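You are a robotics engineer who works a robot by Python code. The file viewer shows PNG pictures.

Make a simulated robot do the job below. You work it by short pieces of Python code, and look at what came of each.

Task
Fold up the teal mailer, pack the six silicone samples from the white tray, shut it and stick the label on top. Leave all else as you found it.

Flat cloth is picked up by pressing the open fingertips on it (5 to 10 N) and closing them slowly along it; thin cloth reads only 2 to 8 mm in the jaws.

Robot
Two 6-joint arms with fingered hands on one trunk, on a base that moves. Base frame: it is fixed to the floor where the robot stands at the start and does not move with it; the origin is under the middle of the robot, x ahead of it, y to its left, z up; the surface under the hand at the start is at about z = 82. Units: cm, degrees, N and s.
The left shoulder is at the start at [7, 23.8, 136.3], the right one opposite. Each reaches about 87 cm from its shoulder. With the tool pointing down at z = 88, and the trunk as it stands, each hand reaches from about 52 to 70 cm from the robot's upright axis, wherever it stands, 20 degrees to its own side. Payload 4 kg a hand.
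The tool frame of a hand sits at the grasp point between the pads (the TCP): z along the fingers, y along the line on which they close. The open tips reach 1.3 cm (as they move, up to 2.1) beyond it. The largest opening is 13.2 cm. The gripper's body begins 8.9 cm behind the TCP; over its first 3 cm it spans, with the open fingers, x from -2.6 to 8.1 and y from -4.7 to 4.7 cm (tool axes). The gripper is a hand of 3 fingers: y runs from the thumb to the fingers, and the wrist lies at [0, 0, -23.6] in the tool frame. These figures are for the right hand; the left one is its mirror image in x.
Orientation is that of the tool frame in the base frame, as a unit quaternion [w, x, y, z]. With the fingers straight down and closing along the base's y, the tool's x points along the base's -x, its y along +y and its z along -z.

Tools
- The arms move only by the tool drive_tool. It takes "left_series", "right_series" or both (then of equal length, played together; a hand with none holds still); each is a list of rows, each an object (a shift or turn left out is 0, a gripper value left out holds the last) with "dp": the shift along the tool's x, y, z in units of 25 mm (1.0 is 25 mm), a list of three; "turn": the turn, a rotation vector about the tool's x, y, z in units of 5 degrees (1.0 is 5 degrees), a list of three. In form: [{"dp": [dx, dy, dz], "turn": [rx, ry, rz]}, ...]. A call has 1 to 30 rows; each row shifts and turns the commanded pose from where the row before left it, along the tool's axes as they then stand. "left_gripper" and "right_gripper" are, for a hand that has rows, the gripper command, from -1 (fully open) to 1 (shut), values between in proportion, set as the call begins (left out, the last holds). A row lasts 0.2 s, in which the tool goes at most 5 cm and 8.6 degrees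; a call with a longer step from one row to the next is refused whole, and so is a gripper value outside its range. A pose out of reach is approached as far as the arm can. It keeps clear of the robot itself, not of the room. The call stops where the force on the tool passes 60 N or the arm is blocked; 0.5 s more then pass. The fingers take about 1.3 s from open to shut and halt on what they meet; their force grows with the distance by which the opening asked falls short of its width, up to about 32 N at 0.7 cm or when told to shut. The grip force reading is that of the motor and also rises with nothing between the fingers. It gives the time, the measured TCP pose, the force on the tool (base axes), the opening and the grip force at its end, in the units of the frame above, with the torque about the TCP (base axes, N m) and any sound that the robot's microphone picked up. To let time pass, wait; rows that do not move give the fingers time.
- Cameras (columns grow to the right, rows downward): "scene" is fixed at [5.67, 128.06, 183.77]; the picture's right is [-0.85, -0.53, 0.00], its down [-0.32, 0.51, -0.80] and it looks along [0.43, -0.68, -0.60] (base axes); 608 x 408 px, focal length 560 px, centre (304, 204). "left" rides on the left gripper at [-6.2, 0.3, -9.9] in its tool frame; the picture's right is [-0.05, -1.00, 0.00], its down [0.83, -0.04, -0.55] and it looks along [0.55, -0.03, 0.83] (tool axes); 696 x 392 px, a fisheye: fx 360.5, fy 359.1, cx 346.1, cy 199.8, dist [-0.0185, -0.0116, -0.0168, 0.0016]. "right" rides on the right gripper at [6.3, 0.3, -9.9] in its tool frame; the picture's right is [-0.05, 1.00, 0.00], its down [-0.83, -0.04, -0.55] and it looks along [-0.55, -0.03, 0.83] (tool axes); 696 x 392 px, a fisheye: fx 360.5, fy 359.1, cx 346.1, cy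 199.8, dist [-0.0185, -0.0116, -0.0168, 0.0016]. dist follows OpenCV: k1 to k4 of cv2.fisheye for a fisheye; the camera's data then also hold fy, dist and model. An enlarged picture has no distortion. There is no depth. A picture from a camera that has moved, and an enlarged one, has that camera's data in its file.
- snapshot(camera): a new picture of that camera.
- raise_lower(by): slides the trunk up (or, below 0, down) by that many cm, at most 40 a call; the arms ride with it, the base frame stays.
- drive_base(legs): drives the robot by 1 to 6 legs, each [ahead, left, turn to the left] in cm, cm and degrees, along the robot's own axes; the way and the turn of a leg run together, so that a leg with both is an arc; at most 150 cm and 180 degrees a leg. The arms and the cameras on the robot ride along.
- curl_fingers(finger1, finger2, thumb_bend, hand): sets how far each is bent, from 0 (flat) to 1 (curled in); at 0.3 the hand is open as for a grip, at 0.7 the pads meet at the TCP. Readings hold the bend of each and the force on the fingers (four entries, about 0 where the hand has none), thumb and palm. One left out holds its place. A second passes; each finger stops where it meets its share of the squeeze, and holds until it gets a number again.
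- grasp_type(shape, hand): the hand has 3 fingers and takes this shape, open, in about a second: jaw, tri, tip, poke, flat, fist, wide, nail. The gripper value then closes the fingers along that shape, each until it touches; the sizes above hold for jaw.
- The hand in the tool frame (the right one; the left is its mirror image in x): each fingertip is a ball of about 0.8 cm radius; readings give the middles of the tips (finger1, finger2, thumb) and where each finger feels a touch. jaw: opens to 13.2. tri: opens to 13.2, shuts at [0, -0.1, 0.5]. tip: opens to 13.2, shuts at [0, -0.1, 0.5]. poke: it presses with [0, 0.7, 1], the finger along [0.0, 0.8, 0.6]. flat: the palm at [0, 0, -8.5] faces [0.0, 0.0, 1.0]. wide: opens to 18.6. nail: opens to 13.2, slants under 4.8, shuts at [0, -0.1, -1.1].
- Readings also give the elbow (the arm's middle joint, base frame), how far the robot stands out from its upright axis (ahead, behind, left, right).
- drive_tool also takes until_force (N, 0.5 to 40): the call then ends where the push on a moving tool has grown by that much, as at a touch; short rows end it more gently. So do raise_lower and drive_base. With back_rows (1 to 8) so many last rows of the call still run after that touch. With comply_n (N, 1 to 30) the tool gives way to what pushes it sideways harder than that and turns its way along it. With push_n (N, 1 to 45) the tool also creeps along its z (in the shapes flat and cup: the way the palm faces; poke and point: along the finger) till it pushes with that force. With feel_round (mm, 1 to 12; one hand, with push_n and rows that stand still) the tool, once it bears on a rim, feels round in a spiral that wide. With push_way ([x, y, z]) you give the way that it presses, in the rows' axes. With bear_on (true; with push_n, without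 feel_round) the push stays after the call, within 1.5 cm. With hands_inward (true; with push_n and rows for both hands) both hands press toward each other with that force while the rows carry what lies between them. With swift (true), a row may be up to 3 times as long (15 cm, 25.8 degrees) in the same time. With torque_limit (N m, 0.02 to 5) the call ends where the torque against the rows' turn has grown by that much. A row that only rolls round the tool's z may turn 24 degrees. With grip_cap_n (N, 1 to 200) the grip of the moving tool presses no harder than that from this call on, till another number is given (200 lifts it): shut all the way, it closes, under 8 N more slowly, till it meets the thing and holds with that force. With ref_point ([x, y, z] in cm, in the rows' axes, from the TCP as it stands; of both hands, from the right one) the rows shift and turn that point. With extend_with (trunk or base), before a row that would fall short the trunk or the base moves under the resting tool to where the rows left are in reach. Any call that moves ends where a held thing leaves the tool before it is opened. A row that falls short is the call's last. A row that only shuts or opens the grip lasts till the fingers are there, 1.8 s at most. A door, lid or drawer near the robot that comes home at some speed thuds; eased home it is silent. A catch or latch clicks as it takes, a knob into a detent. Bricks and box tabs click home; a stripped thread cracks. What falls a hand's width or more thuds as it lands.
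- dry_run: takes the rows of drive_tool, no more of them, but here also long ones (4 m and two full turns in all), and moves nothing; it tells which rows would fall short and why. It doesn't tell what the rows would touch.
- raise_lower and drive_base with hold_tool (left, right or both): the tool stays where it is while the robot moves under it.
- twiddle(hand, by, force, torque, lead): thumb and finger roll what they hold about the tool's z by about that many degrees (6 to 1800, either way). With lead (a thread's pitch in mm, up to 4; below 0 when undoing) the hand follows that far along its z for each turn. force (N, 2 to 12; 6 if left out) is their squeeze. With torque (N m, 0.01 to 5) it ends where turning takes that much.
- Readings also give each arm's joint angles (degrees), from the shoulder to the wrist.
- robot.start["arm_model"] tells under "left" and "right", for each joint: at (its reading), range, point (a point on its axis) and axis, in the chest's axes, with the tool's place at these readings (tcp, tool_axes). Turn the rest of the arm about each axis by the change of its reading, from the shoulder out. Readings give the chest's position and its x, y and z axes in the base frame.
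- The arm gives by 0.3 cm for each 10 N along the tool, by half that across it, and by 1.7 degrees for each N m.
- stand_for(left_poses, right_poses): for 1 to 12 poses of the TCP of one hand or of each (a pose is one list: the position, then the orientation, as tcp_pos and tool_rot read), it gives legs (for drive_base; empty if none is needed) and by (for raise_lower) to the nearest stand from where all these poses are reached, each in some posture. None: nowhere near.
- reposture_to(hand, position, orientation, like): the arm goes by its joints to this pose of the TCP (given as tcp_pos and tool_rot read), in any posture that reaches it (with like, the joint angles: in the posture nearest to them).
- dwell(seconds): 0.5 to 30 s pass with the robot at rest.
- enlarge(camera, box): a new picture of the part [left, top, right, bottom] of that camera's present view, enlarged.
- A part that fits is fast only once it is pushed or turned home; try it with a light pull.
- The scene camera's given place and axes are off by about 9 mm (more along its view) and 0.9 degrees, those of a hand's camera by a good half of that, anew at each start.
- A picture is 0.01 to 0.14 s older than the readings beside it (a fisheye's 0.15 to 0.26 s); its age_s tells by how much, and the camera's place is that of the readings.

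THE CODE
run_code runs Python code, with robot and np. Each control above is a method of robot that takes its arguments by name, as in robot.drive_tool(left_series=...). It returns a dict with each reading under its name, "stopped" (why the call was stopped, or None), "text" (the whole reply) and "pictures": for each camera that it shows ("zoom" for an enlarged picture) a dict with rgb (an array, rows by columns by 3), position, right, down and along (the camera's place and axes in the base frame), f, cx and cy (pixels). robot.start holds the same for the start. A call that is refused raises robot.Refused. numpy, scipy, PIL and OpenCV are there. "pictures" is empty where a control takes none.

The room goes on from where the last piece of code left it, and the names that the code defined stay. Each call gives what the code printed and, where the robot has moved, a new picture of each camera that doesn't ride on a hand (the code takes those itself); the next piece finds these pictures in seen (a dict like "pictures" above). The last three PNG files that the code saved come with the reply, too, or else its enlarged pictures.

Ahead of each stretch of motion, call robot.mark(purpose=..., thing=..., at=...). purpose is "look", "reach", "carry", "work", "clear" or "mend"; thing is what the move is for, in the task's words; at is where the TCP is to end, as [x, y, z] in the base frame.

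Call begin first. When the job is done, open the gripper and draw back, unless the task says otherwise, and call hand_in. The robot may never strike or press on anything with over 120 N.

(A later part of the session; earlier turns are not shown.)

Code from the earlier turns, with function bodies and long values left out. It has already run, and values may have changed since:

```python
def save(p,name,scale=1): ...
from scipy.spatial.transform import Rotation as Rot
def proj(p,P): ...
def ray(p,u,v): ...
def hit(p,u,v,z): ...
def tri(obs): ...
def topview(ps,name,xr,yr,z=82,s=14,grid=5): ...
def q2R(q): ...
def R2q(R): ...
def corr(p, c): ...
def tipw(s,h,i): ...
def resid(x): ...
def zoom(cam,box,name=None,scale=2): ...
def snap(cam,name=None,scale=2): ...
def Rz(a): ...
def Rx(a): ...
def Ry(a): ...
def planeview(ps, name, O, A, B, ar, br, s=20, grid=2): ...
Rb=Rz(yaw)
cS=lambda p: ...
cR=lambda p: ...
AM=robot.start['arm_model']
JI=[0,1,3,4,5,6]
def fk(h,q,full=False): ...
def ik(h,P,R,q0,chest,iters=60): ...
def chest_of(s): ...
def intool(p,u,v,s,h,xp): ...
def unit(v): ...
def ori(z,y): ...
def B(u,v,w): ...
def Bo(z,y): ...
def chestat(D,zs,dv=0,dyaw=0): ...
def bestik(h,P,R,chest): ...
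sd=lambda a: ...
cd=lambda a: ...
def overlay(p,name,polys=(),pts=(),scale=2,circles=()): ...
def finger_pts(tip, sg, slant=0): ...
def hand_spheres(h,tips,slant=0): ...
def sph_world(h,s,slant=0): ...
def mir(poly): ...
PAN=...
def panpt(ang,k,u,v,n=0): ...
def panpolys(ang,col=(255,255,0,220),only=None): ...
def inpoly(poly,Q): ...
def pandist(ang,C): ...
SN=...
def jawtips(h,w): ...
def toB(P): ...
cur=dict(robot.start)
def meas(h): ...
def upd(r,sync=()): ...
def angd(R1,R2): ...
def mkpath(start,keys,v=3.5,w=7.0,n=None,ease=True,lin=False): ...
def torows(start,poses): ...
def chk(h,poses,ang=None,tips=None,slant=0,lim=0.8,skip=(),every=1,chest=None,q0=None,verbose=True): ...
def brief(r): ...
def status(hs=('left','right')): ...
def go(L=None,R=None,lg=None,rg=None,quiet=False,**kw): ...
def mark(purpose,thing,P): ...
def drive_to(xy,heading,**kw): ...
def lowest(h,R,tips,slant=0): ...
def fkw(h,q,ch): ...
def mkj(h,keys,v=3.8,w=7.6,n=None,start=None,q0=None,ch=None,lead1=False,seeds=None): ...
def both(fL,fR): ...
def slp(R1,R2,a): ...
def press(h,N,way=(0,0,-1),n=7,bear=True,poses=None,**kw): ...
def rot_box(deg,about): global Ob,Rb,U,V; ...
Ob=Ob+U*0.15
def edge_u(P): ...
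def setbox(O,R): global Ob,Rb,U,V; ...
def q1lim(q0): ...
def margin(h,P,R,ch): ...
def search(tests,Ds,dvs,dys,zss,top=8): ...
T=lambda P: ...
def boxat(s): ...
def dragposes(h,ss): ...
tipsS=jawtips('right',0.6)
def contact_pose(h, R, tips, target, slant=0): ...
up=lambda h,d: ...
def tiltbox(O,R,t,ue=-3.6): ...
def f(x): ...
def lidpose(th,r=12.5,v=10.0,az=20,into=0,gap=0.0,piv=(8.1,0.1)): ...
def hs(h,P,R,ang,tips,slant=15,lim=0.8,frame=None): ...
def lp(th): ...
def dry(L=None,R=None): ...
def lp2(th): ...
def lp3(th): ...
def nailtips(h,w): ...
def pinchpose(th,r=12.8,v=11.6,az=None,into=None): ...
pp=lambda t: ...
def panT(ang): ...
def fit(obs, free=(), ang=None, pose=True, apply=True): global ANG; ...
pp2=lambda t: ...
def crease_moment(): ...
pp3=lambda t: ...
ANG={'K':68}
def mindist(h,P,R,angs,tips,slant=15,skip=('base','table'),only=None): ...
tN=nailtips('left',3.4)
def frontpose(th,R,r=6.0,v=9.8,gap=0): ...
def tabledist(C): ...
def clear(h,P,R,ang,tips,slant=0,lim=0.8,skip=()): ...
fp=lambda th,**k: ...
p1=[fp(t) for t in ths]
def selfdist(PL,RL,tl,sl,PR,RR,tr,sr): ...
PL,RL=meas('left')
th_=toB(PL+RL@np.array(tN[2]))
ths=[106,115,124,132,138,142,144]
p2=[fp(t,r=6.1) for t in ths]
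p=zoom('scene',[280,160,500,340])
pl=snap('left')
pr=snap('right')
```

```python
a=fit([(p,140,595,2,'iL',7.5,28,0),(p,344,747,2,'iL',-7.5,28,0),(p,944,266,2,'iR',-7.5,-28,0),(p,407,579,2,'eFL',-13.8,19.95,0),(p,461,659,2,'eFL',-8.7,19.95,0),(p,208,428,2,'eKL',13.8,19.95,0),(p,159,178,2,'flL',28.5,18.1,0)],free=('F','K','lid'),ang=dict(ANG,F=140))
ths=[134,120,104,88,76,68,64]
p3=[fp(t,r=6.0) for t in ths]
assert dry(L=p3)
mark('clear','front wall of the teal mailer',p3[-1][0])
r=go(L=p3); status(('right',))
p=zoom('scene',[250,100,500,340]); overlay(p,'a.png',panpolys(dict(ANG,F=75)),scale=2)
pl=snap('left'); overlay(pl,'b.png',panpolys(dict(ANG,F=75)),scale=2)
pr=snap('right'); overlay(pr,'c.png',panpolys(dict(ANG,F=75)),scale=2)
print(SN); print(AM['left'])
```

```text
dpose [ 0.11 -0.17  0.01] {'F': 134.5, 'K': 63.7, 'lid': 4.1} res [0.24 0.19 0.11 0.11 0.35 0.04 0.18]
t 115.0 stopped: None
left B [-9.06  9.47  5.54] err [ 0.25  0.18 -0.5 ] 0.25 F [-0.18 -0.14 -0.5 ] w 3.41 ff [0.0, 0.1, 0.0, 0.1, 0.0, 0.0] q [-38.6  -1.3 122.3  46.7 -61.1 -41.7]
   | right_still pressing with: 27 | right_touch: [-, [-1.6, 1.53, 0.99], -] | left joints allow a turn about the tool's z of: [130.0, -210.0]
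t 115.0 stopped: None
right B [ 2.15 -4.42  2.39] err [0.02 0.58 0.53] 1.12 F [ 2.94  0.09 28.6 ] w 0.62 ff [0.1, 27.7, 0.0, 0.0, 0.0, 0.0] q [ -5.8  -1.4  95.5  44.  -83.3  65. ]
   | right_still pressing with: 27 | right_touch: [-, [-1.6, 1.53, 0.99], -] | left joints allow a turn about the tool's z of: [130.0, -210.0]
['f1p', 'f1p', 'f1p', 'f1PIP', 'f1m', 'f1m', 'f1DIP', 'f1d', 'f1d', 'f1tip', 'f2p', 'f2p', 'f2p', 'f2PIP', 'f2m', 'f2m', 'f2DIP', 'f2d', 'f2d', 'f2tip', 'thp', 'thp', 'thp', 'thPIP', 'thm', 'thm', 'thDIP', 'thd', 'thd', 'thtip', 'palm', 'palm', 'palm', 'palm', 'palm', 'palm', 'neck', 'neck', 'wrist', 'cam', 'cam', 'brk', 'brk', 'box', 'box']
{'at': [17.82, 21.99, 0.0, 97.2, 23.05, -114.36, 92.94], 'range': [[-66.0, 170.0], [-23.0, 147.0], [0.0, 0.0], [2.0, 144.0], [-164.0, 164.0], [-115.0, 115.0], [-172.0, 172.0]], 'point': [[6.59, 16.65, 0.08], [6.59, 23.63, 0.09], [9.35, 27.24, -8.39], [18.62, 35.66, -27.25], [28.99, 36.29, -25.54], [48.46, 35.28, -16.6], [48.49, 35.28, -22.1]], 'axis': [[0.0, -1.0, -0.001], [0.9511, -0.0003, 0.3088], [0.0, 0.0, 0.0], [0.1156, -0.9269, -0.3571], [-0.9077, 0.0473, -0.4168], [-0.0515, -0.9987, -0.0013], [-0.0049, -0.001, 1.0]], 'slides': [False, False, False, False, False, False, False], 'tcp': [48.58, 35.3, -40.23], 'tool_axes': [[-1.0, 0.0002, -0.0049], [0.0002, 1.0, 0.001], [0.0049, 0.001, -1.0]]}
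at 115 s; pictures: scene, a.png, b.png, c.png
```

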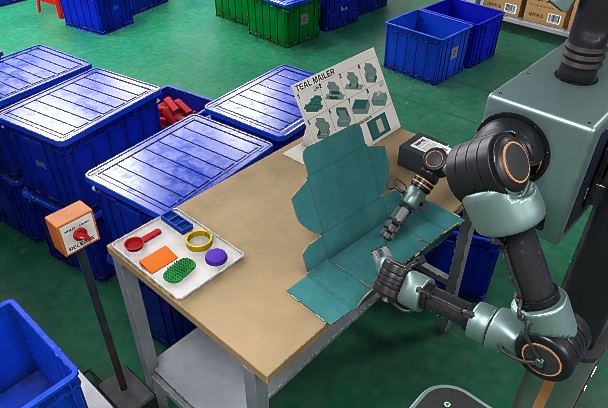

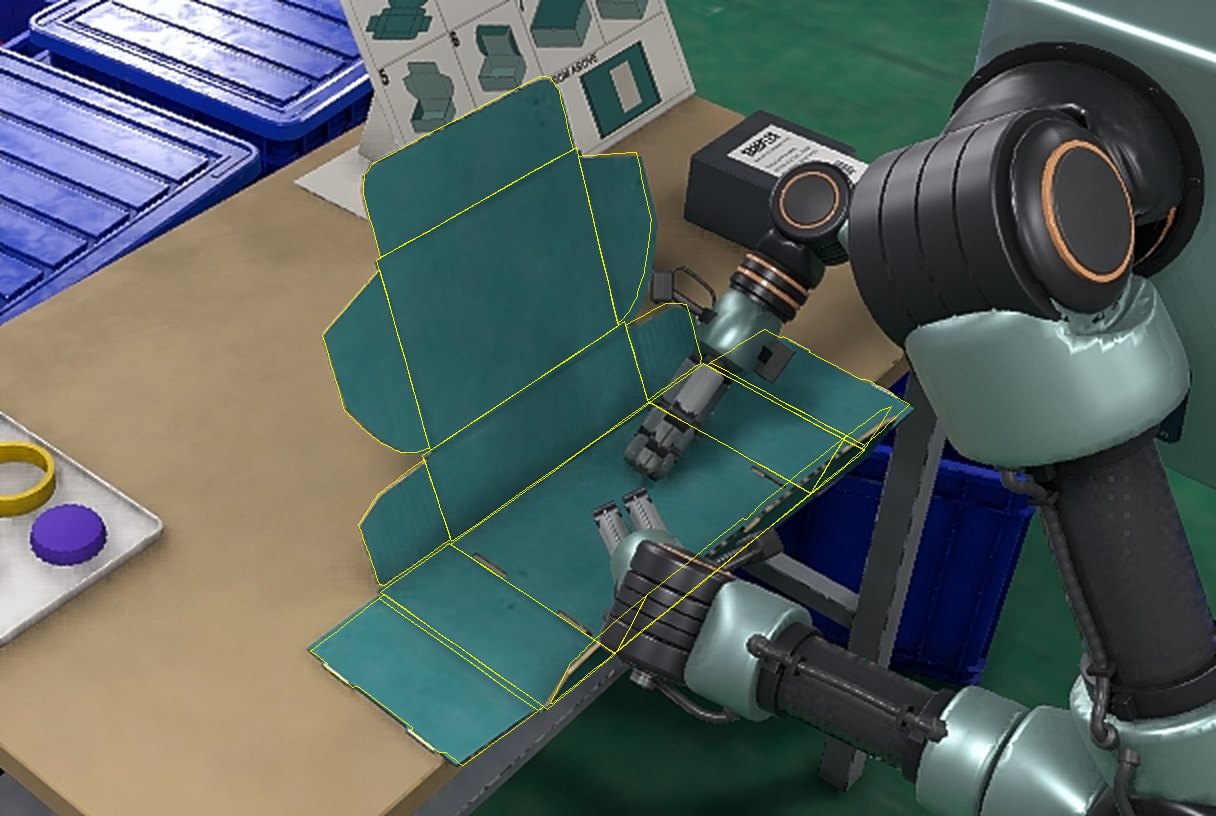

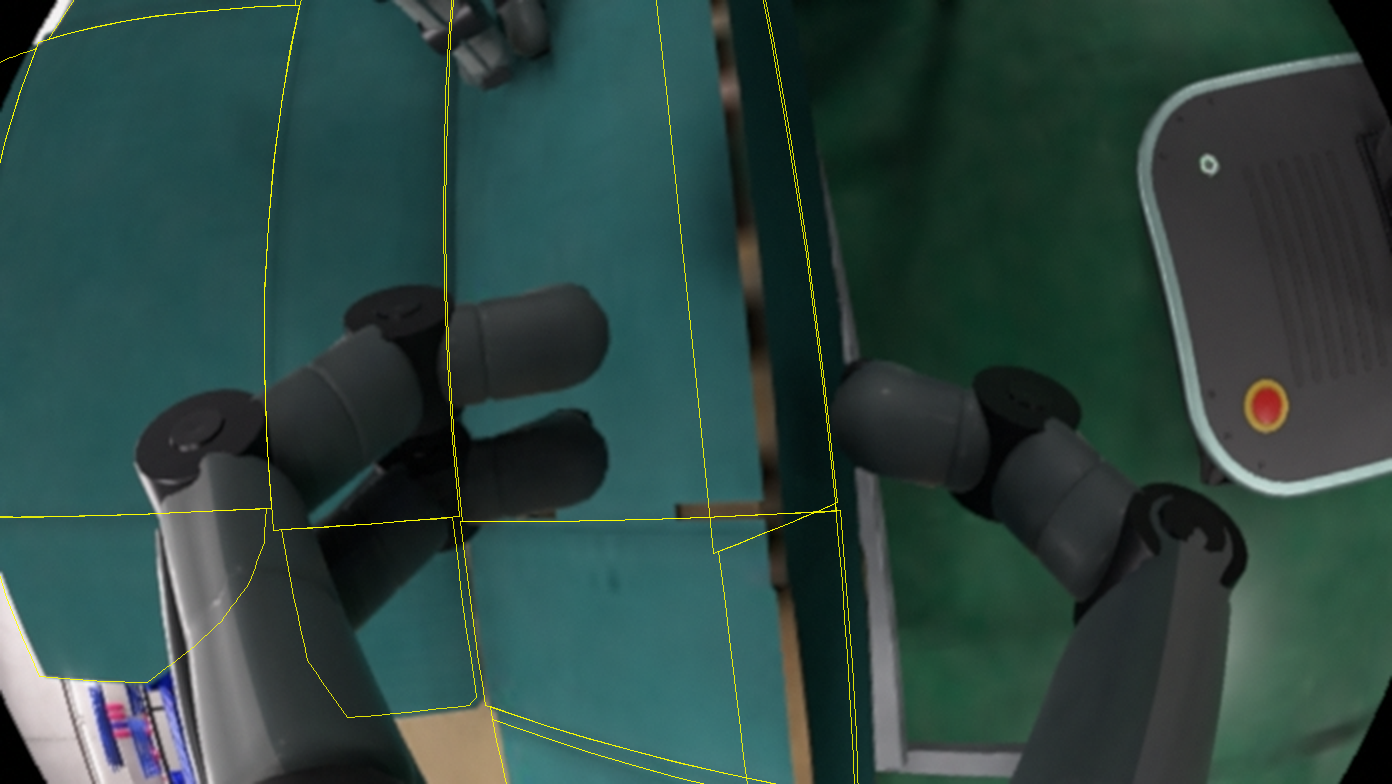

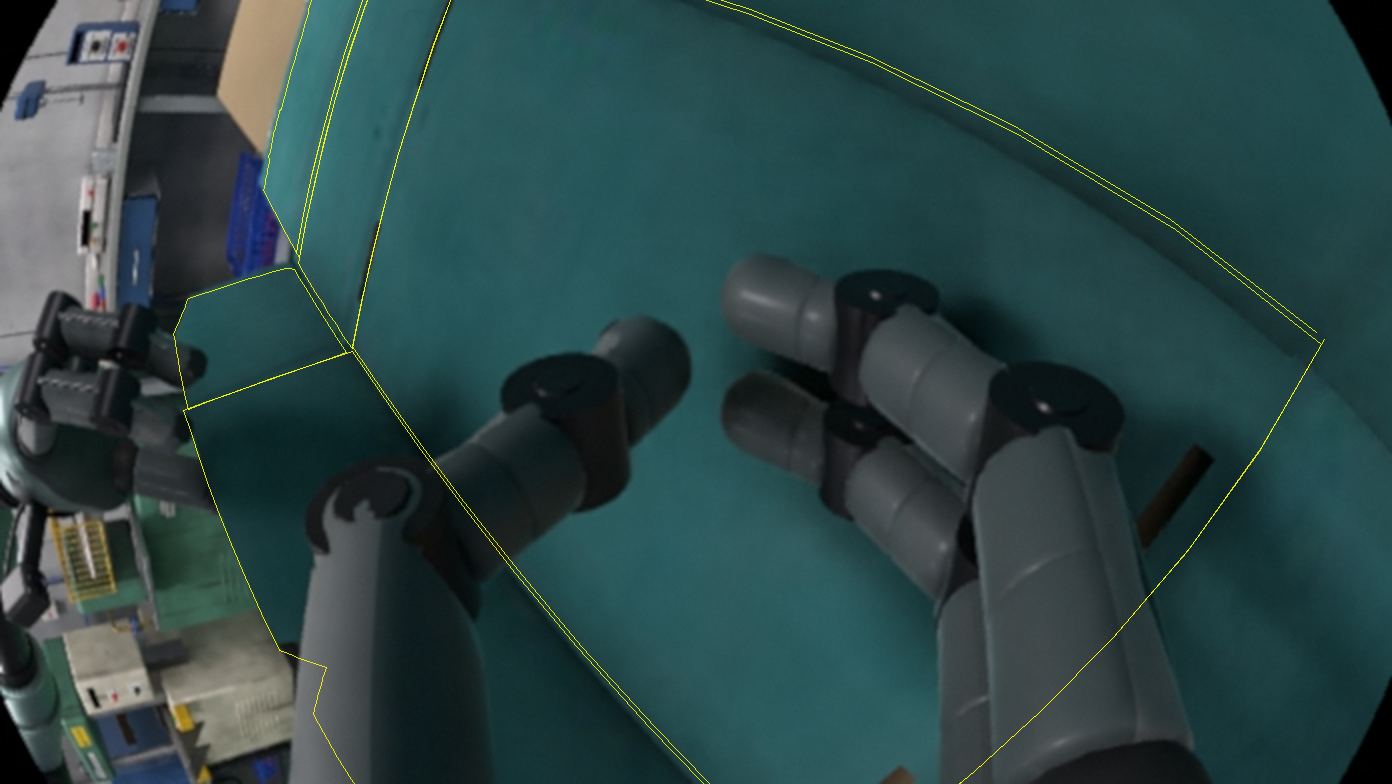

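```python
obs=[(p,307,649,2,'iL',7.5,28,0),(p,458,765,2,'iL',-7.5,28,0),(p,914,406,2,'iR',-7.5,-28,0),(p,358,524,2,'eKL',13.8,19.95,0),(p,323,336,2,'flL',28.5,18.1,0),(p,640,153,2,'flR',28.5,-18.1,0),(p,691,305,2,'eKR',13.8,-19.95,0),(p,425,453,2,'K',15.65,12.25,0),
(pl,781,586,2,'F',-15.5,12.25,0),(pr,183,407,2,'F',-15.5,12.25,0),(pr,280,650,2,'F',-15.5,1.1,0),(pr,1309,358,2,'base',8.1,-12.45,0.1)]
a=fit(obs,free=('F','K','lid'),ang=dict(ANG,F=70))
overlay(p,'a.png',panpolys(ANG),scale=2);overlay(pl,'b.png',panpolys(ANG),scale=2)
z=zoom('scene',[340,270,420,335]); overlay(z,'c.png',panpolys(ANG),scale=2)
print(Ob,np.degrees(np.arctan2(Rb[1,0],Rb[0,0])),[ (v,round(float(-edge_u(B(0,v,0))),2)) for v in (28,20,0,-20,-28)])
print(toB(cur['chest position']),cur['robot x, y, heading'])
```

```text
dpose [-0.07  0.23 -0.8 ] {'F': 69.8, 'K': 66.2, 'lid': 0.9} res [0.07 0.11 0.26 0.01 0.15 0.07 0.12 0.19 0.35 0.36 0.08 0.08]
[48.86 22.14 82.1 ] -12.425998919158387 [(28, -6.09), (20, -5.61), (0, -4.41), (-20, -3.21), (-28, -2.73)]
[-38.97  -0.65  54.03] [10.69, 30.0, -9.3]
at 115 s; pictures: a.png, b.png, c.png
```

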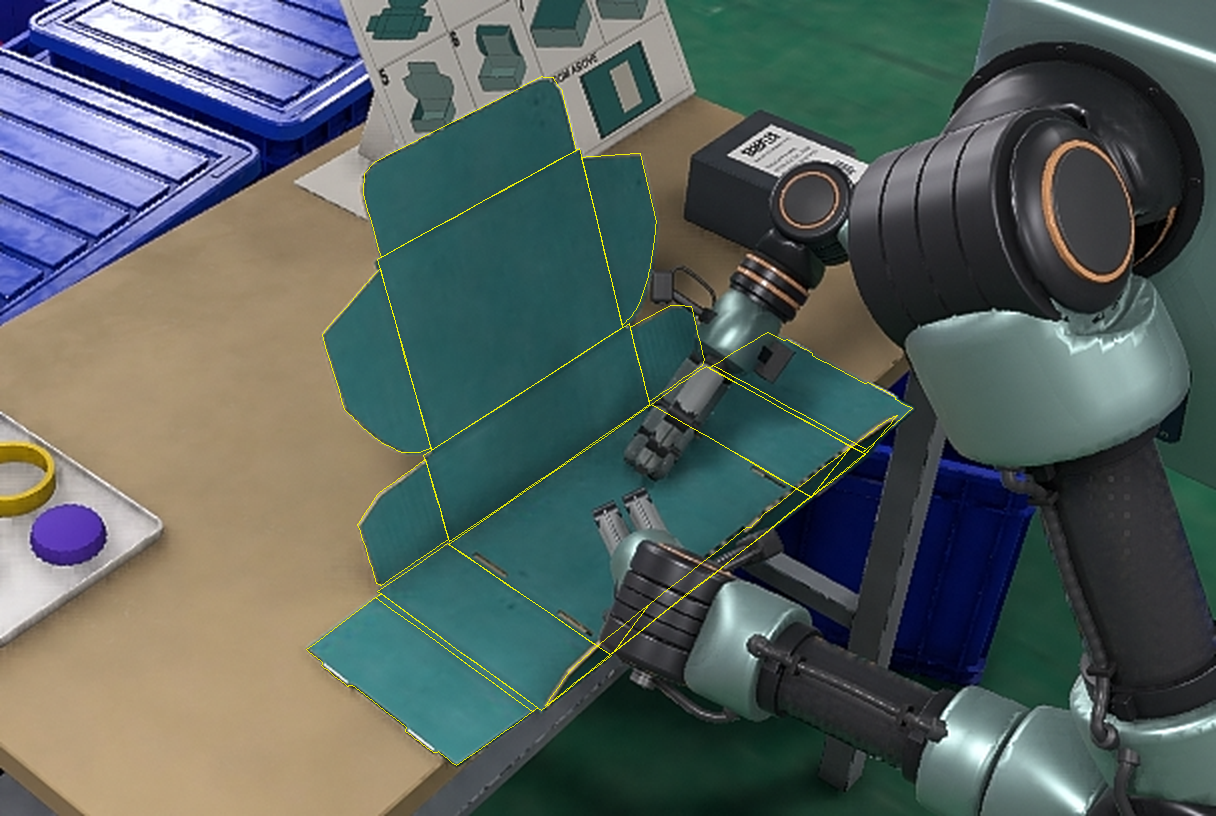

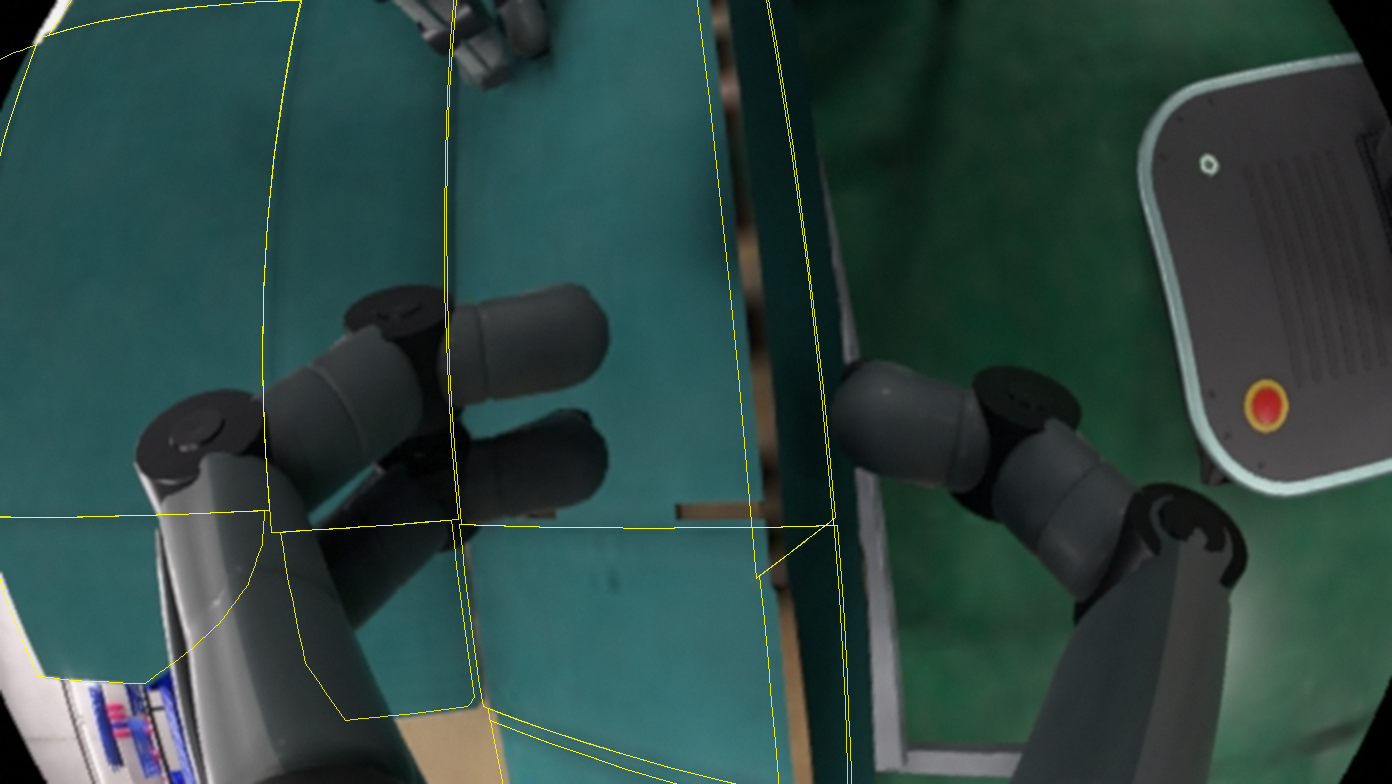

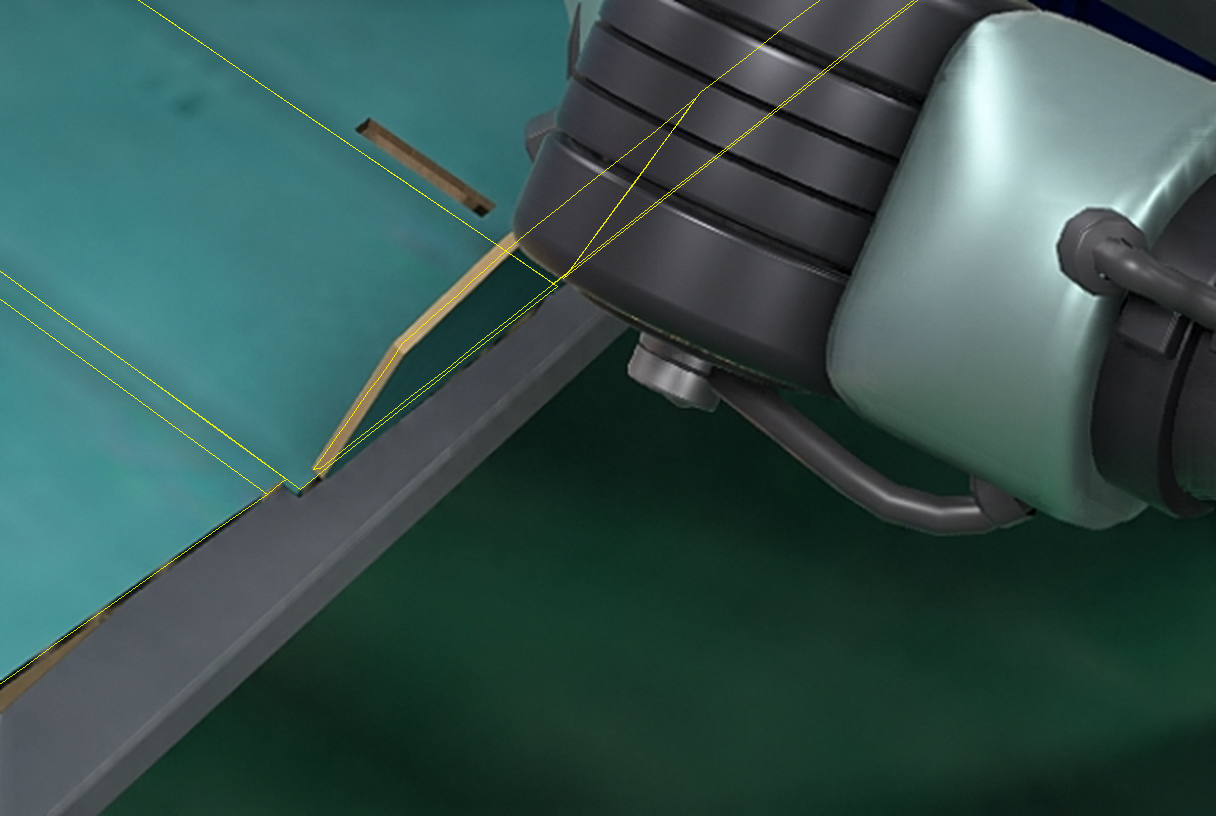

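```python
import time
ANG={'F':69.0,'K':66.5,'lid':0.0}
def rotb(a,th):
    K=np.array([[0,-a[2],a[1]],[a[2],0,-a[0]],[-a[1],a[0],0]])
    return np.eye(3)+np.sin(th)[:,None,None]*K+(1-np.cos(th))[:,None,None]*(K@K)
def fkb(h,Q,ch):
    m=AM[h]; N=len(Q); R=np.tile(np.eye(3),(N,1,1)); t=np.zeros((N,3)); pts=[]
    for j,i in enumerate(JI):
        p=np.array(m['point'][i]); pts.append(R@p+t)
        Ri=rotb(unit(m['axis'][i]),np.radians(Q[:,j]-m['at'][i])); ti=p-Ri@p
        t=t+np.einsum('nij,nj->ni',R,ti); R=R@Ri
    P=R@np.array(m['tcp'])+t; R=R@np.array(m['tool_axes']).T
    cp,cR=ch
    return P@cR.T+cp, cR@R, [x@cR.T+cp for x in pts]
PK=list(PAN); POLY={k:np.array(PAN[k][3],float) for k in PK}
def polyd(poly,X):
    a=poly; b=np.roll(poly,-1,0); e=b-a; D=X[...,None,:]-a
    s=np.clip((D*e).sum(-1)/(e*e).sum(-1),0,1); d=np.linalg.norm(D-s[...,None]*e,axis=-1).min(-1)
    y=X[...,None,1]; c=((a[:,1]>y)!=(b[:,1]>y))&(X[...,None,0]<a[:,0]+(y-a[:,1])*e[:,0]/np.where(e[:,1]==0,1e-9,e[:,1]))
    return np.where(c.sum(-1)%2==1,0,d)
GR={'th':[29],'f1':[9],'f2':[19],'f':[9,19],'any':[9,19,29]}
DIST={'th':[26,27,28,29],'f1':[6,7,8,9],'f2':[16,17,18,19],'f':[6,7,8,9,16,17,18,19],'any':[6,7,8,9,16,17,18,19,26,27,28,29]}
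SN2=SN+['fore']*4
class Plan:
    # steps: dict(ang, tips, slant, con=[(group,panel,side,(u0,u1),(v0,v1),gap)], m (margin), pose=(P,R,wp,wr), mg={panel:margin}, zdir=(vec,w))
    def __init__(s,h,steps,ch=None,other=None,extra=None,wrot=0.05,wslip=0.5,wpos=0.05,wacc=0.15,wj=0.012):
        s.h=h; s.st=steps; s.ch=ch or chest_of(cur); s.N=len(steps); s.other=other; s.extra=extra
        s.wrot,s.wslip,s.wpos,s.wacc,s.wj=wrot,wslip,wpos,wacc,wj
        s.S=np.array([hand_spheres(h,x['tips'],x['slant']) for x in steps])
        s.rad=np.concatenate([s.S[:,:,3],np.full((s.N,4),5.5)],1)
        Ts=[panT(x['ang']) for x in steps]
        s.TR={k:np.array([T[k][0] for T in Ts]) for k in PK}; s.Tt={k:np.array([T[k][1] for T in Ts]) for k in PK}
        s.M={k:np.tile(np.array([x.get('mg',{}).get(k,x.get('m',0.8)) for x in steps],float)[:,None],(1,s.rad.shape[1])) for k in PK+['table']}
        for k in s.M: s.M[k][:,30:]=np.maximum(s.M[k][:,30:],1.0)
        for i,x in enumerate(steps):
            for c in x.get('con',[]):
                ks=[c[1]]+{'o':['s'+c[1][-1],'i'+c[1][-1]],'i':['s'+c[1][-1]]}.get(c[1][0],[])*(c[1][0] in 'oi')
                for k in ks:
                    s.M[k][i,DIST[c[0]]]=np.minimum(s.M[k][i,DIST[c[0]]],x.get('md',0.0))
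                    s.M[k][i,GR[c[0]]]=-0.2
            for g,k,mm in x.get('allow',[]): s.M[k][i,DIST[g] if isinstance(g,str) else g]=mm
        s.rng=np.array(AM[h]['range'])[JI]
    def geo(s,Q):
        P,R,pts=fkb(s.h,Q,s.ch); C=P[:,None]+np.einsum('nij,nsj->nsi',R,s.S[:,:,:3])
        F=np.stack([pts[4]+(pts[2]-pts[4])*a for a in (0.2,0.45,0.7,1.0)],1)
        return P,R,np.concatenate([C,F],1)
    def dists(s,C):
        D={};Ls={}
        for k in PK:
            L=np.einsum('nsi,nij->nsj',C-s.Tt[k][:,None],s.TR[k]); Ls[k]=L
            D[k]=np.hypot(polyd(POLY[k],L[...,:2]),L[...,2])-0.1-s.rad
        D['table']=tabledist(C.reshape(-1,3)).reshape(C.shape[:2])-s.rad
        return D,Ls
    def local(s,Q):
        P,R,C=s.geo(Q); D,Ls=s.dists(C)
        v=np.max([s.M[k]-D[k] for k in D],0); r=[2.0*np.maximum(v,0)]
        for O in (s.other,s.extra):
            if O is not None:
                d=(np.linalg.norm(C[:,:,None]-O[None,None,:,:3],axis=-1)-O[:,3]).min(-1)-s.rad; r.append(np.maximum((2.5 if O is s.other else 0.8)-d,0))
        r+=[0.3*np.maximum(s.rng[:,0]+8-Q,0),0.3*np.maximum(Q-s.rng[:,1]+8,0),0.3*np.maximum(22-np.abs(Q[:,4:5]),0),0.3*np.maximum(22-Q[:,2:3],0),
            1.0*np.maximum(-7-0.15*np.maximum(Q[:,0:1]-5,0)+2.0-Q[:,1:2],0)]
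        E=np.zeros((s.N,24)); UV=np.zeros((s.N,2,2))
        for i,x in enumerate(s.st):
            for j,(g,k,side,ur,vr,gap) in enumerate(x.get('con',[])):
                L=Ls[k][i,GR[g]]; n=side*L[:,2]-0.9-gap; a=n.argmin(); w=np.exp(-(n-n[a])/0.25); w/=w.sum(); uv=w@L[:,:2]; UV[i,j]=uv
                E[i,j*5:j*5+5]=[6*n[a],3*max(min(ur)-uv[0],0),3*max(uv[0]-max(ur),0),3*max(min(vr)-uv[1],0),3*max(uv[1]-max(vr),0)]
            if 'pose' in x:
                P0,R0,wp,wr=x['pose']; E[i,10:13]=(P[i]-P0)*wp; E[i,13:16]=np.degrees(Rot.from_matrix(R[i]@R0.T).as_rotvec())*wr
            if 'zdir' in x: E[i,16:19]=(R[i][:,2]-Rb@unit(x['zdir'][0]))*x['zdir'][1]
            if 'ydir' in x: E[i,19:22]=(R[i][:,1]-Rb@unit(x['ydir'][0]))*x['ydir'][1]
            if 'fn' in x: E[i,22:24]=x['fn'](P[i],R[i],C[i])
        r.append(E)
        feat=np.concatenate([P*s.wpos,R.reshape(-1,9)*s.wrot*40,Q*s.wj],1)
        return np.concatenate(r,1),feat,UV.reshape(s.N,4)
    def solve(s,Q,iters=60,verbose=False):
        N=s.N; Q=np.array(Q,float); D1=np.diff(np.eye(N),axis=0); D2=np.diff(np.eye(N),2,axis=0)*(s.wacc/0.1); DD=np.vstack([D1,D2]); A=DD.T@DD
        Wm=np.zeros((N-1,4))
        for i in range(N-1):
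            a,b=s.st[i].get('con',[]),s.st[i+1].get('con',[])
            for j in range(min(len(a),len(b))):
                if a[j][:3]==b[j][:3]: Wm[i,2*j:2*j+2]=s.st[i+1].get('slip',s.wslip)
        cost=lambda r,f,uv:(r**2).sum()+((DD@f)**2).sum()+((Wm*(D1@uv))**2).sum()
        r,f,uv=s.local(Q); c=cost(r,f,uv); lam=0.01
        for it in range(iters):
            Js=[[],[],[]]
            for j in range(6):
                Q2=Q.copy(); Q2[:,j]+=0.02
                for J,a,b in zip(Js,s.local(Q2),(r,f,uv)): J.append((a-b)/0.02)
            Jr,Jf,Ju=[np.stack(J,-1) for J in Js]
            H=np.einsum('ab,aki,bkj->aibj',A,Jf,Jf); g=np.einsum('aki,ak->ai',Jf,A@f)+np.einsum('aki,ak->ai',Jr,r)
            for a in range(N): H[a,:,a,:]+=Jr[a].T@Jr[a]
            for k in range(4):
                Ak=D1.T@(Wm[:,k:k+1]**2*D1); H+=np.einsum('ab,ai,bj->aibj',Ak,Ju[:,k],Ju[:,k]); g+=Ju[:,k]*(Ak@uv[:,k])[:,None]
            H=H.reshape(6*N,6*N); ok=False
            for tr in range(7):
                d=-np.linalg.solve(H+lam*np.eye(6*N),g.ravel()).reshape(N,6); r2,f2,uv2=s.local(Q+d); c2=cost(r2,f2,uv2)
                if c2<c: ok=True; break
                lam*=4
            if not ok: break
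            dc=c-c2; Q=Q+d; r,f,uv,c=r2,f2,uv2,c2; lam=max(lam/3,1e-5)
            if dc<2e-4*c and it>12: break
        s.Q=Q; s.cost=c; s.viol=(r**2).sum(); s.uv=uv; P,R,C=s.geo(Q); s.poses=list(zip(P,R)); return s
    def show(s,lim=0.5,every=1):
        P,R,C=s.geo(s.Q); D,Ls=s.dists(C); r,_,_=s.local(s.Q)
        for i,x in enumerate(s.st):
            if i%every and i!=s.N-1: continue
            cl={k:(SN2[D[k][i].argmin()],round(float(D[k][i].min()),1)) for k in D if D[k][i].min()<lim}
            print(i,x.get('lab',''),'P',toB(P[i]).round(1),'z',(Rb.T@R[i][:,2]).round(2),'y',(Rb.T@R[i][:,1]).round(2),'q',s.Q[i].round(0),'uv',s.uv[i][:2*len(x.get('con',[]))].round(1),'v%.1f'%(r[i]**2).sum(),cl)
        print('cost %.2f viol %.2f'%(s.cost,s.viol),'path %.0f cm %.0f deg'%(np.linalg.norm(np.diff(P,axis=0),axis=1).sum(),sum(angd(a,b) for a,b in zip(R[:-1],R[1:]))))
def seedq(h,poses,ch=None,q0=None):
    ch=ch or chest_of(cur); q=np.array(cur[h+'_joint angles'] if q0 is None else q0,float); out=[]
    for P,R in poses: q,e,m=ik(h,P,R,q,ch,80); out.append(q[JI].copy())
    return np.array(out)
def otherS(h,pose=None,tips=None,slant=15):
    P,R=pose or meas(h); S=hand_spheres(h,tips if tips is not None else cur[h+'_fingertips'],slant); return np.c_[P+S[:,:3]@R.T,S[:,3]]
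def tippose(ang,k,u,v,side,gap,R,tip): return panpt(ang,k,u,v,side*(0.9+gap))-R@np.array(tip),R
OR=otherS('right')
Pq,Rq,_=fkb('left',np.array([cur['left_joint angles']])[:,JI],chest_of(cur)); print(Pq[0]-meas('left')[0],angd(Rq[0],meas('left')[1]))
# front-left ear with the thumb, nail shape as it is
t0=time.time(); RL=meas('left')[1]
phs=[0,15,35,55,75,95,110,125,138]
st=[dict(ang=dict(ANG,eFL=f),tips=tN,slant=62,con=[('th','eFL',-1,(-13.8,-11.8),(17.0,18.3),0)],lab=f) for f in phs]
st[0]['pose']=(meas('left')[0],RL,0,0.05)
seed=[tippose(x['ang'],'eFL',-13.3,17.5,-1,0,Rz(-0.4*f)@RL,tN[2]) for x,f in zip(st,phs)]
pe=Plan('left',st,other=OR).solve(seedq('left',seed)); pe.show(); print(time.time()-t0)
```

```text
[-0.18  0.05  0.23] 0.139493766335439
0 0 P [-8.1 15.7  4.4] z [ 0.39 -0.66 -0.64] y [ 0.73 -0.2   0.65] q [-33.  19. 115.  64. -57. -40.] uv [-12.  17.] v0.1 {'eFL': ('thtip', -0.0)}
1 15 P [-7.  15.6  4.8] z [ 0.33 -0.69 -0.64] y [ 0.72 -0.26  0.65] q [-28.  20. 113.  65. -63. -42.] uv [-12.  17.] v0.0 {'eFL': ('thtip', -0.0)}
2 35 P [-5.6 15.1  5.4] z [ 0.27 -0.71 -0.65] y [ 0.7  -0.32  0.64] q [-23.  18. 111.  65. -70. -43.] uv [-12.  17.] v0.0 {'eFL': ('thtip', 0.0)}
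3 55 P [-4.4 14.   5.9] z [ 0.21 -0.73 -0.65] y [ 0.68 -0.37  0.63] q [-18.  15. 109.  63. -77. -45.] uv [-12.  17.] v0.0 {'eFL': ('thtip', 0.0)}
4 75 P [-3.6 12.5  6.2] z [ 0.14 -0.75 -0.65] y [ 0.66 -0.42  0.63] q [-14.  12. 107.  60. -84. -46.] uv [-11.9  17. ] v0.0 {'eFL': ('thtip', -0.0)}
5 95 P [-3.2 10.7  6.3] z [ 0.08 -0.76 -0.65] y [ 0.63 -0.46  0.62] q [-11.   8. 105.  57. -89. -48.] uv [-11.9  17. ] v0.0 {'eFL': ('thtip', 0.0)}
6 110 P [-3.3  9.4  6.3] z [ 0.03 -0.76 -0.65] y [ 0.61 -0.5   0.61] q [ -9.   5. 103.  54. -93. -50.] uv [-11.9  17. ] v0.0 {'eFL': ('thtip', -0.0)}
7 125 P [-3.7  8.1  6.2] z [-0.01 -0.76 -0.65] y [ 0.59 -0.53  0.61] q [ -8.   2. 103.  52. -96. -52.] uv [-11.9  17. ] v0.0 {'eFL': ('thtip', 0.0)}
8 138 P [-4.3  7.   6. ] z [-0.04 -0.76 -0.65] y [ 0.58 -0.55  0.6 ] q [ -8.  -0. 102.  49. -98. -53.] uv [-11.9  17. ] v0.0 {'eFL': ('thtip', 0.0)}
cost 0.53 viol 0.08 path 12 cm 31 deg
2.8314733505249023
at 115 s; pictures: none, as the robot has not moved
```

```python
A1=dict(ANG,eFL=68)
phs=[0,15,35,55,75,95,110,125,138]
res=[]
for grp,tipi,R0,rate in (('f',0,Bo((0.3,-0.8,-0.5),(0.9,0.3,0)),0.3),('f',1,Bo((0.3,-0.8,-0.5),(0.8,0.5,-0.3)),0.3),('th',2,Bo((0.3,-0.8,-0.5),(-0.5,-0.5,0.6)),0.2)):
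    st=[dict(ang=dict(A1,eKL=f),tips=tN,slant=62,con=[(grp,'eKL',-1,(11.0,13.6),(17.0,18.6),0)],lab=f,m=0.9) for f in phs]
    st[0]['pose']=(pe.poses[-1][0],pe.poses[-1][1],0,0.01)
    seed=[tippose(x['ang'],'eKL',12.5,18,-1,0,Rz(rate*f)@R0,tN[tipi]) for x,f in zip(st,phs)]
    pk=Plan('left',st,other=OR).solve(seedq('left',seed)); print(grp); pk.show(every=2); res.append(pk)
```

```text
f
0 0 P [ 9.7 15.   4. ] z [ 0.51 -0.73 -0.46] y [ 0.81  0.58 -0.04] q [ -4.  11.  84.  75. -59.   8.] uv [13.6 17.1] v0.7 {'eKL': ('f1tip', 0.0)}
2 35 P [ 7.  14.6  5. ] z [ 0.53 -0.7  -0.47] y [ 0.76  0.64 -0.1 ] q [-10.  11.  93.  71. -57.  18.] uv [13.6 17. ] v0.0 {'eKL': ('f1tip', 0.0)}
4 75 P [ 4.7 12.3  5.9] z [ 0.54 -0.69 -0.48] y [ 0.73  0.67 -0.13] q [-15.   8. 101.  66. -56.  24.] uv [13.6 17. ] v0.0 {'eKL': ('f1tip', -0.0)}
6 110 P [4.1 9.5 6.1] z [ 0.53 -0.7  -0.49] y [ 0.74  0.66 -0.14] q [-16.   2. 102.  60. -59.  24.] uv [13.6 17. ] v0.0 {'eKL': ('f1tip', -0.0)}
8 138 P [4.9 7.4 5.8] z [ 0.5  -0.7  -0.51] y [ 0.76  0.64 -0.14] q [-14.  -2. 101.  55. -62.  24.] uv [13.6 17. ] v0.0 {'eKL': ('f1tip', 0.0)}
cost 0.87 viol 0.69 path 12 cm 12 deg
f
0 0 P [10.  15.   5.1] z [ 0.43 -0.74 -0.51] y [ 0.79  0.59 -0.19] q [ -1.  11.  86.  69. -65.  22.] uv [13.6 17.4] v0.8 {'eKL': ('f2tip', 0.0)}
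2 35 P [ 7.  14.6  5.9] z [ 0.46 -0.71 -0.53] y [ 0.72  0.65 -0.25] q [ -8.  12.  95.  67. -63.  32.] uv [13.6 17.3] v0.0 {'eKL': ('f1tip', 0.0)}
4 75 P [ 4.6 12.2  6.6] z [ 0.49 -0.69 -0.54] y [ 0.66  0.69 -0.29] q [-14.   7. 103.  60. -62.  39.] uv [13.6 17.2] v0.0 {'eKL': ('f1tip', -0.0)}
6 110 P [4.1 9.2 6.7] z [ 0.5  -0.67 -0.55] y [ 0.61  0.72 -0.33] q [-15.   1. 105.  52. -63.  43.] uv [13.6 17.2] v0.0 {'eKL': ('f1tip', -0.0)}
8 138 P [5.  6.9 6.3] z [ 0.5  -0.66 -0.56] y [ 0.58  0.73 -0.35] q [-14.  -5. 104.  46. -64.  45.] uv [13.6 17.2] v0.0 {'eKL': ('f1tip', 0.0)}
cost 1.02 viol 0.79 path 12 cm 18 deg
th
0 0 P [10.6 16.1  5.5] z [ 0.41 -0.78 -0.47] y [-0.31 -0.6   0.74] q [   2.   13.   81.   76.  -68. -119.] uv [12.9 18.6] v0.4 {'eKL': ('thtip', -0.0)}
2 35 P [ 7.3 15.5  7.2] z [ 0.44 -0.76 -0.48] y [-0.3  -0.63  0.72] q [  -6.   14.   93.   74.  -65. -113.] uv [13.1 18.6] v0.0 {'eKL': ('thtip', 0.0)}
4 75 P [ 4.7 12.3  8.5] z [ 0.46 -0.74 -0.49] y [-0.27 -0.65  0.71] q [ -13.   10.  103.   66.  -64. -108.] uv [13.3 18.5] v0.0 {'eKL': ('thtip', -0.0)}
6 110 P [4.4 8.5 8.9] z [ 0.48 -0.72 -0.5 ] y [-0.25 -0.66  0.71] q [ -14.    1.  107.   56.  -65. -106.] uv [13.5 18.6] v0.0 {'eKL': ('thtip', 0.0)}
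8 138 P [5.6 5.7 8.4] z [ 0.5  -0.71 -0.49] y [-0.24 -0.66  0.71] q [ -13.   -5.  104.   52.  -64. -108.] uv [13.5 18.6] v0.0 {'eKL': ('thtip', 0.0)}
cost 0.56 viol 0.36 path 15 cm 8 deg
at 115 s; pictures: none, as the robot has not moved
```

```python
def jawt(h,w):
    m=1 if h=='right' else -1; y=w/2+0.8; z=0.8*np.sin(np.pi*np.clip(w,0,13.2)/13.2)
    return [[1.2*m,y,.5+z],[-1.2*m,y,.5+z],[0,-y-.08,.4+z]]
def sidest(S,o,si,base=None,e0=68,sfirst=0.5):
    a=dict(ANG if base is None else base); s=min(si*sfirst,90); s=max(s,si-90)
    a['o'+S]=o; a['s'+S]=s; a['i'+S]=si-s
    # ears pressed down by the inner wall pull the walls up
    for w in 'FK':
        a[w]=max(a[w],float(np.interp(si,[40,100,170],[a[w],max(a[w],82),max(a[w],84)]))) if o>75 else a[w]
        a['e'+w+S]=max(e0,min(np.degrees(np.arctan2(sd(o),cd(o)*max(cd(a[w]),0.05))),100))
    return a
def wsteps(h,S,w,ow=40,simax=105):
    sg=1 if S=='L' else -1; V2=lambda a,b:(sg*a,sg*b); tp=jawt(h,w); st=[]
    fc=lambda g,ur=(-7.3,-2):('f','i'+S,-1,ur,V2(25,27.4),g)
    tc=lambda g:('th','o'+S,1,(-7.3,-2),V2(17.5,19.4),g)
    st.append(dict(ang=sidest(S,0,0),tips=tp,slant=15,con=[fc(0.2),tc(0.7)],lab='0/0',m=0.6,mg={'table':0.15}))
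    for o in np.linspace(0,ow,5)[1:]: st.append(dict(ang=sidest(S,o,0),tips=tp,slant=15,con=[fc(0),tc(0.7*(o<ow))],lab='%d/0'%o,m=0.6,mg={'table':0.3}))
    for si in np.linspace(0,simax,7)[1:]: st.append(dict(ang=sidest(S,ow,si),tips=tp,slant=15,con=[fc(0),tc(0)],lab='%d/%d'%(ow,si),m=0.6))
    return st
def seed2(x,zpref):
    # pose from the two contact targets and a preferred finger direction
    T=[panpt(x['ang'],k,np.clip(-6.5,min(ur),max(ur)),np.mean(vr),side*(0.9+g)) for gname,k,side,ur,vr,g in x['con']]
    y=unit(T[0]-T[1]); z=Rb@unit(zpref); z=unit(z-y*(z@y)); R=ori(z,y)
    return T[1]-R@np.array(x['tips'][2]),R
for w,ow in ((6.5,40),(8,40),(7,25),(7,55)):
    st=wsteps('left','L',w,ow)
    sdp=[seed2(x,(0.85,-0.3,-0.4)) for x in st]
    q0=bestik('left',*sdp[-1],chest_of(cur))[0]
    pw=Plan('left',st,other=OR).solve(seedq('left',sdp[::-1],q0=q0)[::-1],iters=80); print('w',w,'ow',ow); pw.show(every=2)
```

```text
w 6.5 ow 40
0 0/0 P [-8.5 21.3  0.2] z [ 0.95 -0.13 -0.27] y [-0.    0.89 -0.45] q [-44.   2.  94. 156. -25. -42.] uv [-6.9 25.3 -7.3 17.5] v0.0 {'iL': ('f1d', -0.0), 'table': ('f1tip', 0.1)}
2 20/0 P [-8.  21.   3.2] z [ 0.97 -0.14 -0.21] y [ 0.12  0.99 -0.11] q [-45.   2.  98. 156. -27. -63.] uv [-5.9 25.4 -7.3 17.6] v0.2 {'iL': ('f1d', -0.2)}
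4 40/0 P [-7.6 20.1  5.8] z [ 0.97 -0.17 -0.16] y [0.21 0.93 0.31] q [-47.   1. 102. 153. -28. -86.] uv [-5.4 25.7 -7.3 17.9] v0.0 {'oL': ('thtip', 0.0), 'iL': ('f1d', -0.0)}
6 40/35 P [-7.1 19.3  7.2] z [ 0.94 -0.26 -0.2 ] y [0.33 0.69 0.64] q [-48.   4. 108. 138. -24. -92.] uv [-4.5 26.  -7.3 17.9] v0.0 {'oL': ('thd', -0.1), 'iL': ('f1tip', 0.0)}
8 40/70 P [-6.4 17.7  8. ] z [ 0.86 -0.38 -0.35] y [0.47 0.3  0.83] q [-47.   8. 116.  93. -22. -68.] uv [-3.6 26.5 -7.3 17.7] v0.1 {'oL': ('thd', -0.1), 'iL': ('f1tip', -0.0)}
10 40/105 P [-5.6 15.5  8. ] z [ 0.68 -0.37 -0.63] y [ 0.61 -0.17  0.77] q [-42.   1. 127.  36. -44. -40.] uv [-2.7 27.4 -7.3 17.4] v0.1 {'oL': ('thd', -0.0), 'iL': ('f1tip', 0.0)}
cost 7.17 viol 0.93 path 12 cm 127 deg
w 8 ow 40
0 0/0 P [-8.5 22.3  0.2] z [ 0.95 -0.12 -0.3 ] y [-0.01  0.92 -0.38] q [-44.   3.  96. 156. -22. -45.] uv [-6.9 27.  -7.3 17.6] v0.0 {'iL': ('f1d', -0.0), 'table': ('f1tip', 0.1)}
2 20/0 P [-7.8 22.3  3.7] z [ 0.96 -0.14 -0.24] y [ 0.13  0.99 -0.04] q [-46.   4. 101. 156. -23. -65.] uv [-5.6 27.4 -7.3 18.1] v0.3 {'iL': ('f1d', -0.2)}
4 40/0 P [-7.3 21.   6.4] z [ 0.97 -0.2  -0.15] y [0.25 0.9  0.36] q [-46.   5. 103. 153. -27. -85.] uv [-4.8 27.4 -7.3 18.2] v0.2 {'oL': ('thd', -0.0), 'iL': ('f1d', 0.0)}
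6 40/35 P [-6.4 19.6  7.9] z [ 0.91 -0.34 -0.25] y [0.41 0.62 0.67] q [-47.   9. 111. 125. -22. -78.] uv [-3.3 27.2 -7.3 18. ] v0.1 {'oL': ('thd', -0.1), 'iL': ('f1tip', 0.0)}
8 40/70 P [-5.5 17.5  8.5] z [ 0.78 -0.48 -0.4 ] y [0.56 0.23 0.8 ] q [-44.  15. 118.  80. -27. -49.] uv [-2.2 27.4 -7.3 17.6] v0.1 {'oL': ('thd', -0.2), 'iL': ('f1tip', 0.0)}
10 40/105 P [-5.  15.4  8. ] z [ 0.49 -0.57 -0.66] y [ 0.69 -0.2   0.69] q [-32.  15. 123.  52. -58. -33.] uv [-1.5 27.9 -7.8 17.3] v7.5 {'oL': ('thd', -0.2), 'iL': ('f1tip', 0.1)}
cost 16.92 viol 10.56 path 14 cm 126 deg
w 7 ow 25
0 0/0 P [-8.5 21.6  0.2] z [ 0.95 -0.12 -0.29] y [-0.02  0.9  -0.43] q [-44.   2.  96. 156. -23. -43.] uv [-6.9 25.8 -7.3 17.5] v0.0 {'iL': ('f1d', -0.0), 'table': ('f1tip', 0.1)}
2 12/0 P [-8.3 21.5  2.2] z [ 0.96 -0.11 -0.27] y [ 0.05  0.98 -0.21] q [-46.   1.  99. 156. -22. -57.] uv [-6.5 25.8 -7.3 17.5] v0.3 {'iL': ('f1d', -0.2), 'table': ('f2tip', 0.4)}
4 25/0 P [-7.7 21.2  3.6] z [ 0.97 -0.16 -0.18] y [0.18 0.98 0.08] q [-45.   3.  98. 157. -29. -74.] uv [-5.5 25.9 -7.3 17.5] v0.3 {'oL': ('thtip', 0.0), 'iL': ('f1DIP', -0.1)}
6 25/35 P [-7.  20.7  5.3] z [ 0.95 -0.28 -0.17] y [0.32 0.83 0.45] q [-44.   7. 101. 147. -29. -85.] uv [-4.4 26.1 -7.3 17.6] v0.0 {'oL': ('thd', -0.1), 'iL': ('f1tip', 0.0)}
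8 25/70 P [-6.  19.4  6.5] z [ 0.84 -0.44 -0.31] y [0.52 0.49 0.7 ] q [-44.  15. 110. 111. -25. -66.] uv [-2.9 26.5 -7.3 17.6] v0.0 {'oL': ('thd', -0.1), 'iL': ('f1tip', 0.0)}
10 25/105 P [-5.2 17.4  6.9] z [ 0.63 -0.55 -0.55] y [0.67 0.03 0.74] q [-38.  19. 119.  64. -40. -36.] uv [-2.  27.4 -7.4 17.4] v0.1 {'oL': ('thd', -0.0), 'iL': ('f1tip', 0.0)}
cost 6.87 viol 1.48 path 10 cm 113 deg
w 7 ow 55
0 0/0 P [-8.5 21.7  0.2] z [ 0.95 -0.14 -0.3 ] y [-0.    0.91 -0.42] q [-44.   3.  96. 154. -23. -41.] uv [-6.9 25.9 -7.4 17.6] v0.0 {'iL': ('f1d', -0.0), 'table': ('f1tip', 0.1)}
2 27/0 P [-8.  20.9  4.4] z [ 0.97 -0.1  -0.22] y [0.12 0.99 0.05] q [-47.  -0. 102. 156. -24. -73.] uv [-5.9 26.  -7.3 17.7] v0.2 {'iL': ('f1d', -0.2)}
4 55/0 P [-7.8 18.6  7.8] z [ 0.99 -0.11 -0.13] y [0.16 0.81 0.56] q [ -49.   -5.  105.  152.  -29. -105.] uv [-5.8 26.4 -7.3 17.9] v0.0 {'oL': ('thd', -0.0), 'iL': ('f1tip', 0.0)}
6 55/35 P [-7.8 17.2  9. ] z [ 0.98 -0.17 -0.08] y [0.16 0.48 0.87] q [ -49.   -5.  106.  147.  -32. -126.] uv [-6.  26.9 -7.3 17.9] v0.1 {'oL': ('thd', -0.2), 'iL': ('f1tip', 0.0)}
8 55/70 P [-8.2 15.1  9. ] z [ 0.91 -0.4  -0.02] y [0.03 0.02 1.  ] q [ -46.    2.  102.  139.  -41. -144.] uv [-7.4 27.7 -7.2 17.3] v2.6 {'oL': ('thd', -0.5), 'iL': ('f1tip', 0.0)}
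10 55/105 P [-5.3 13.9  8. ] z [ 0.63 -0.78 -0.02] y [-0.51 -0.44  0.73] q [ -30.   14.   92.  121.  -57. -165.] uv [-7.4 27.5 -2.3 17.6] v8.1 {'eFL': ('thtip', -0.1), 'oL': ('thd', -0.9), 'iL': ('f1tip', 0.0)}
cost 34.86 viol 19.73 path 16 cm 173 deg
at 115 s; pictures: none, as the robot has not moved
```

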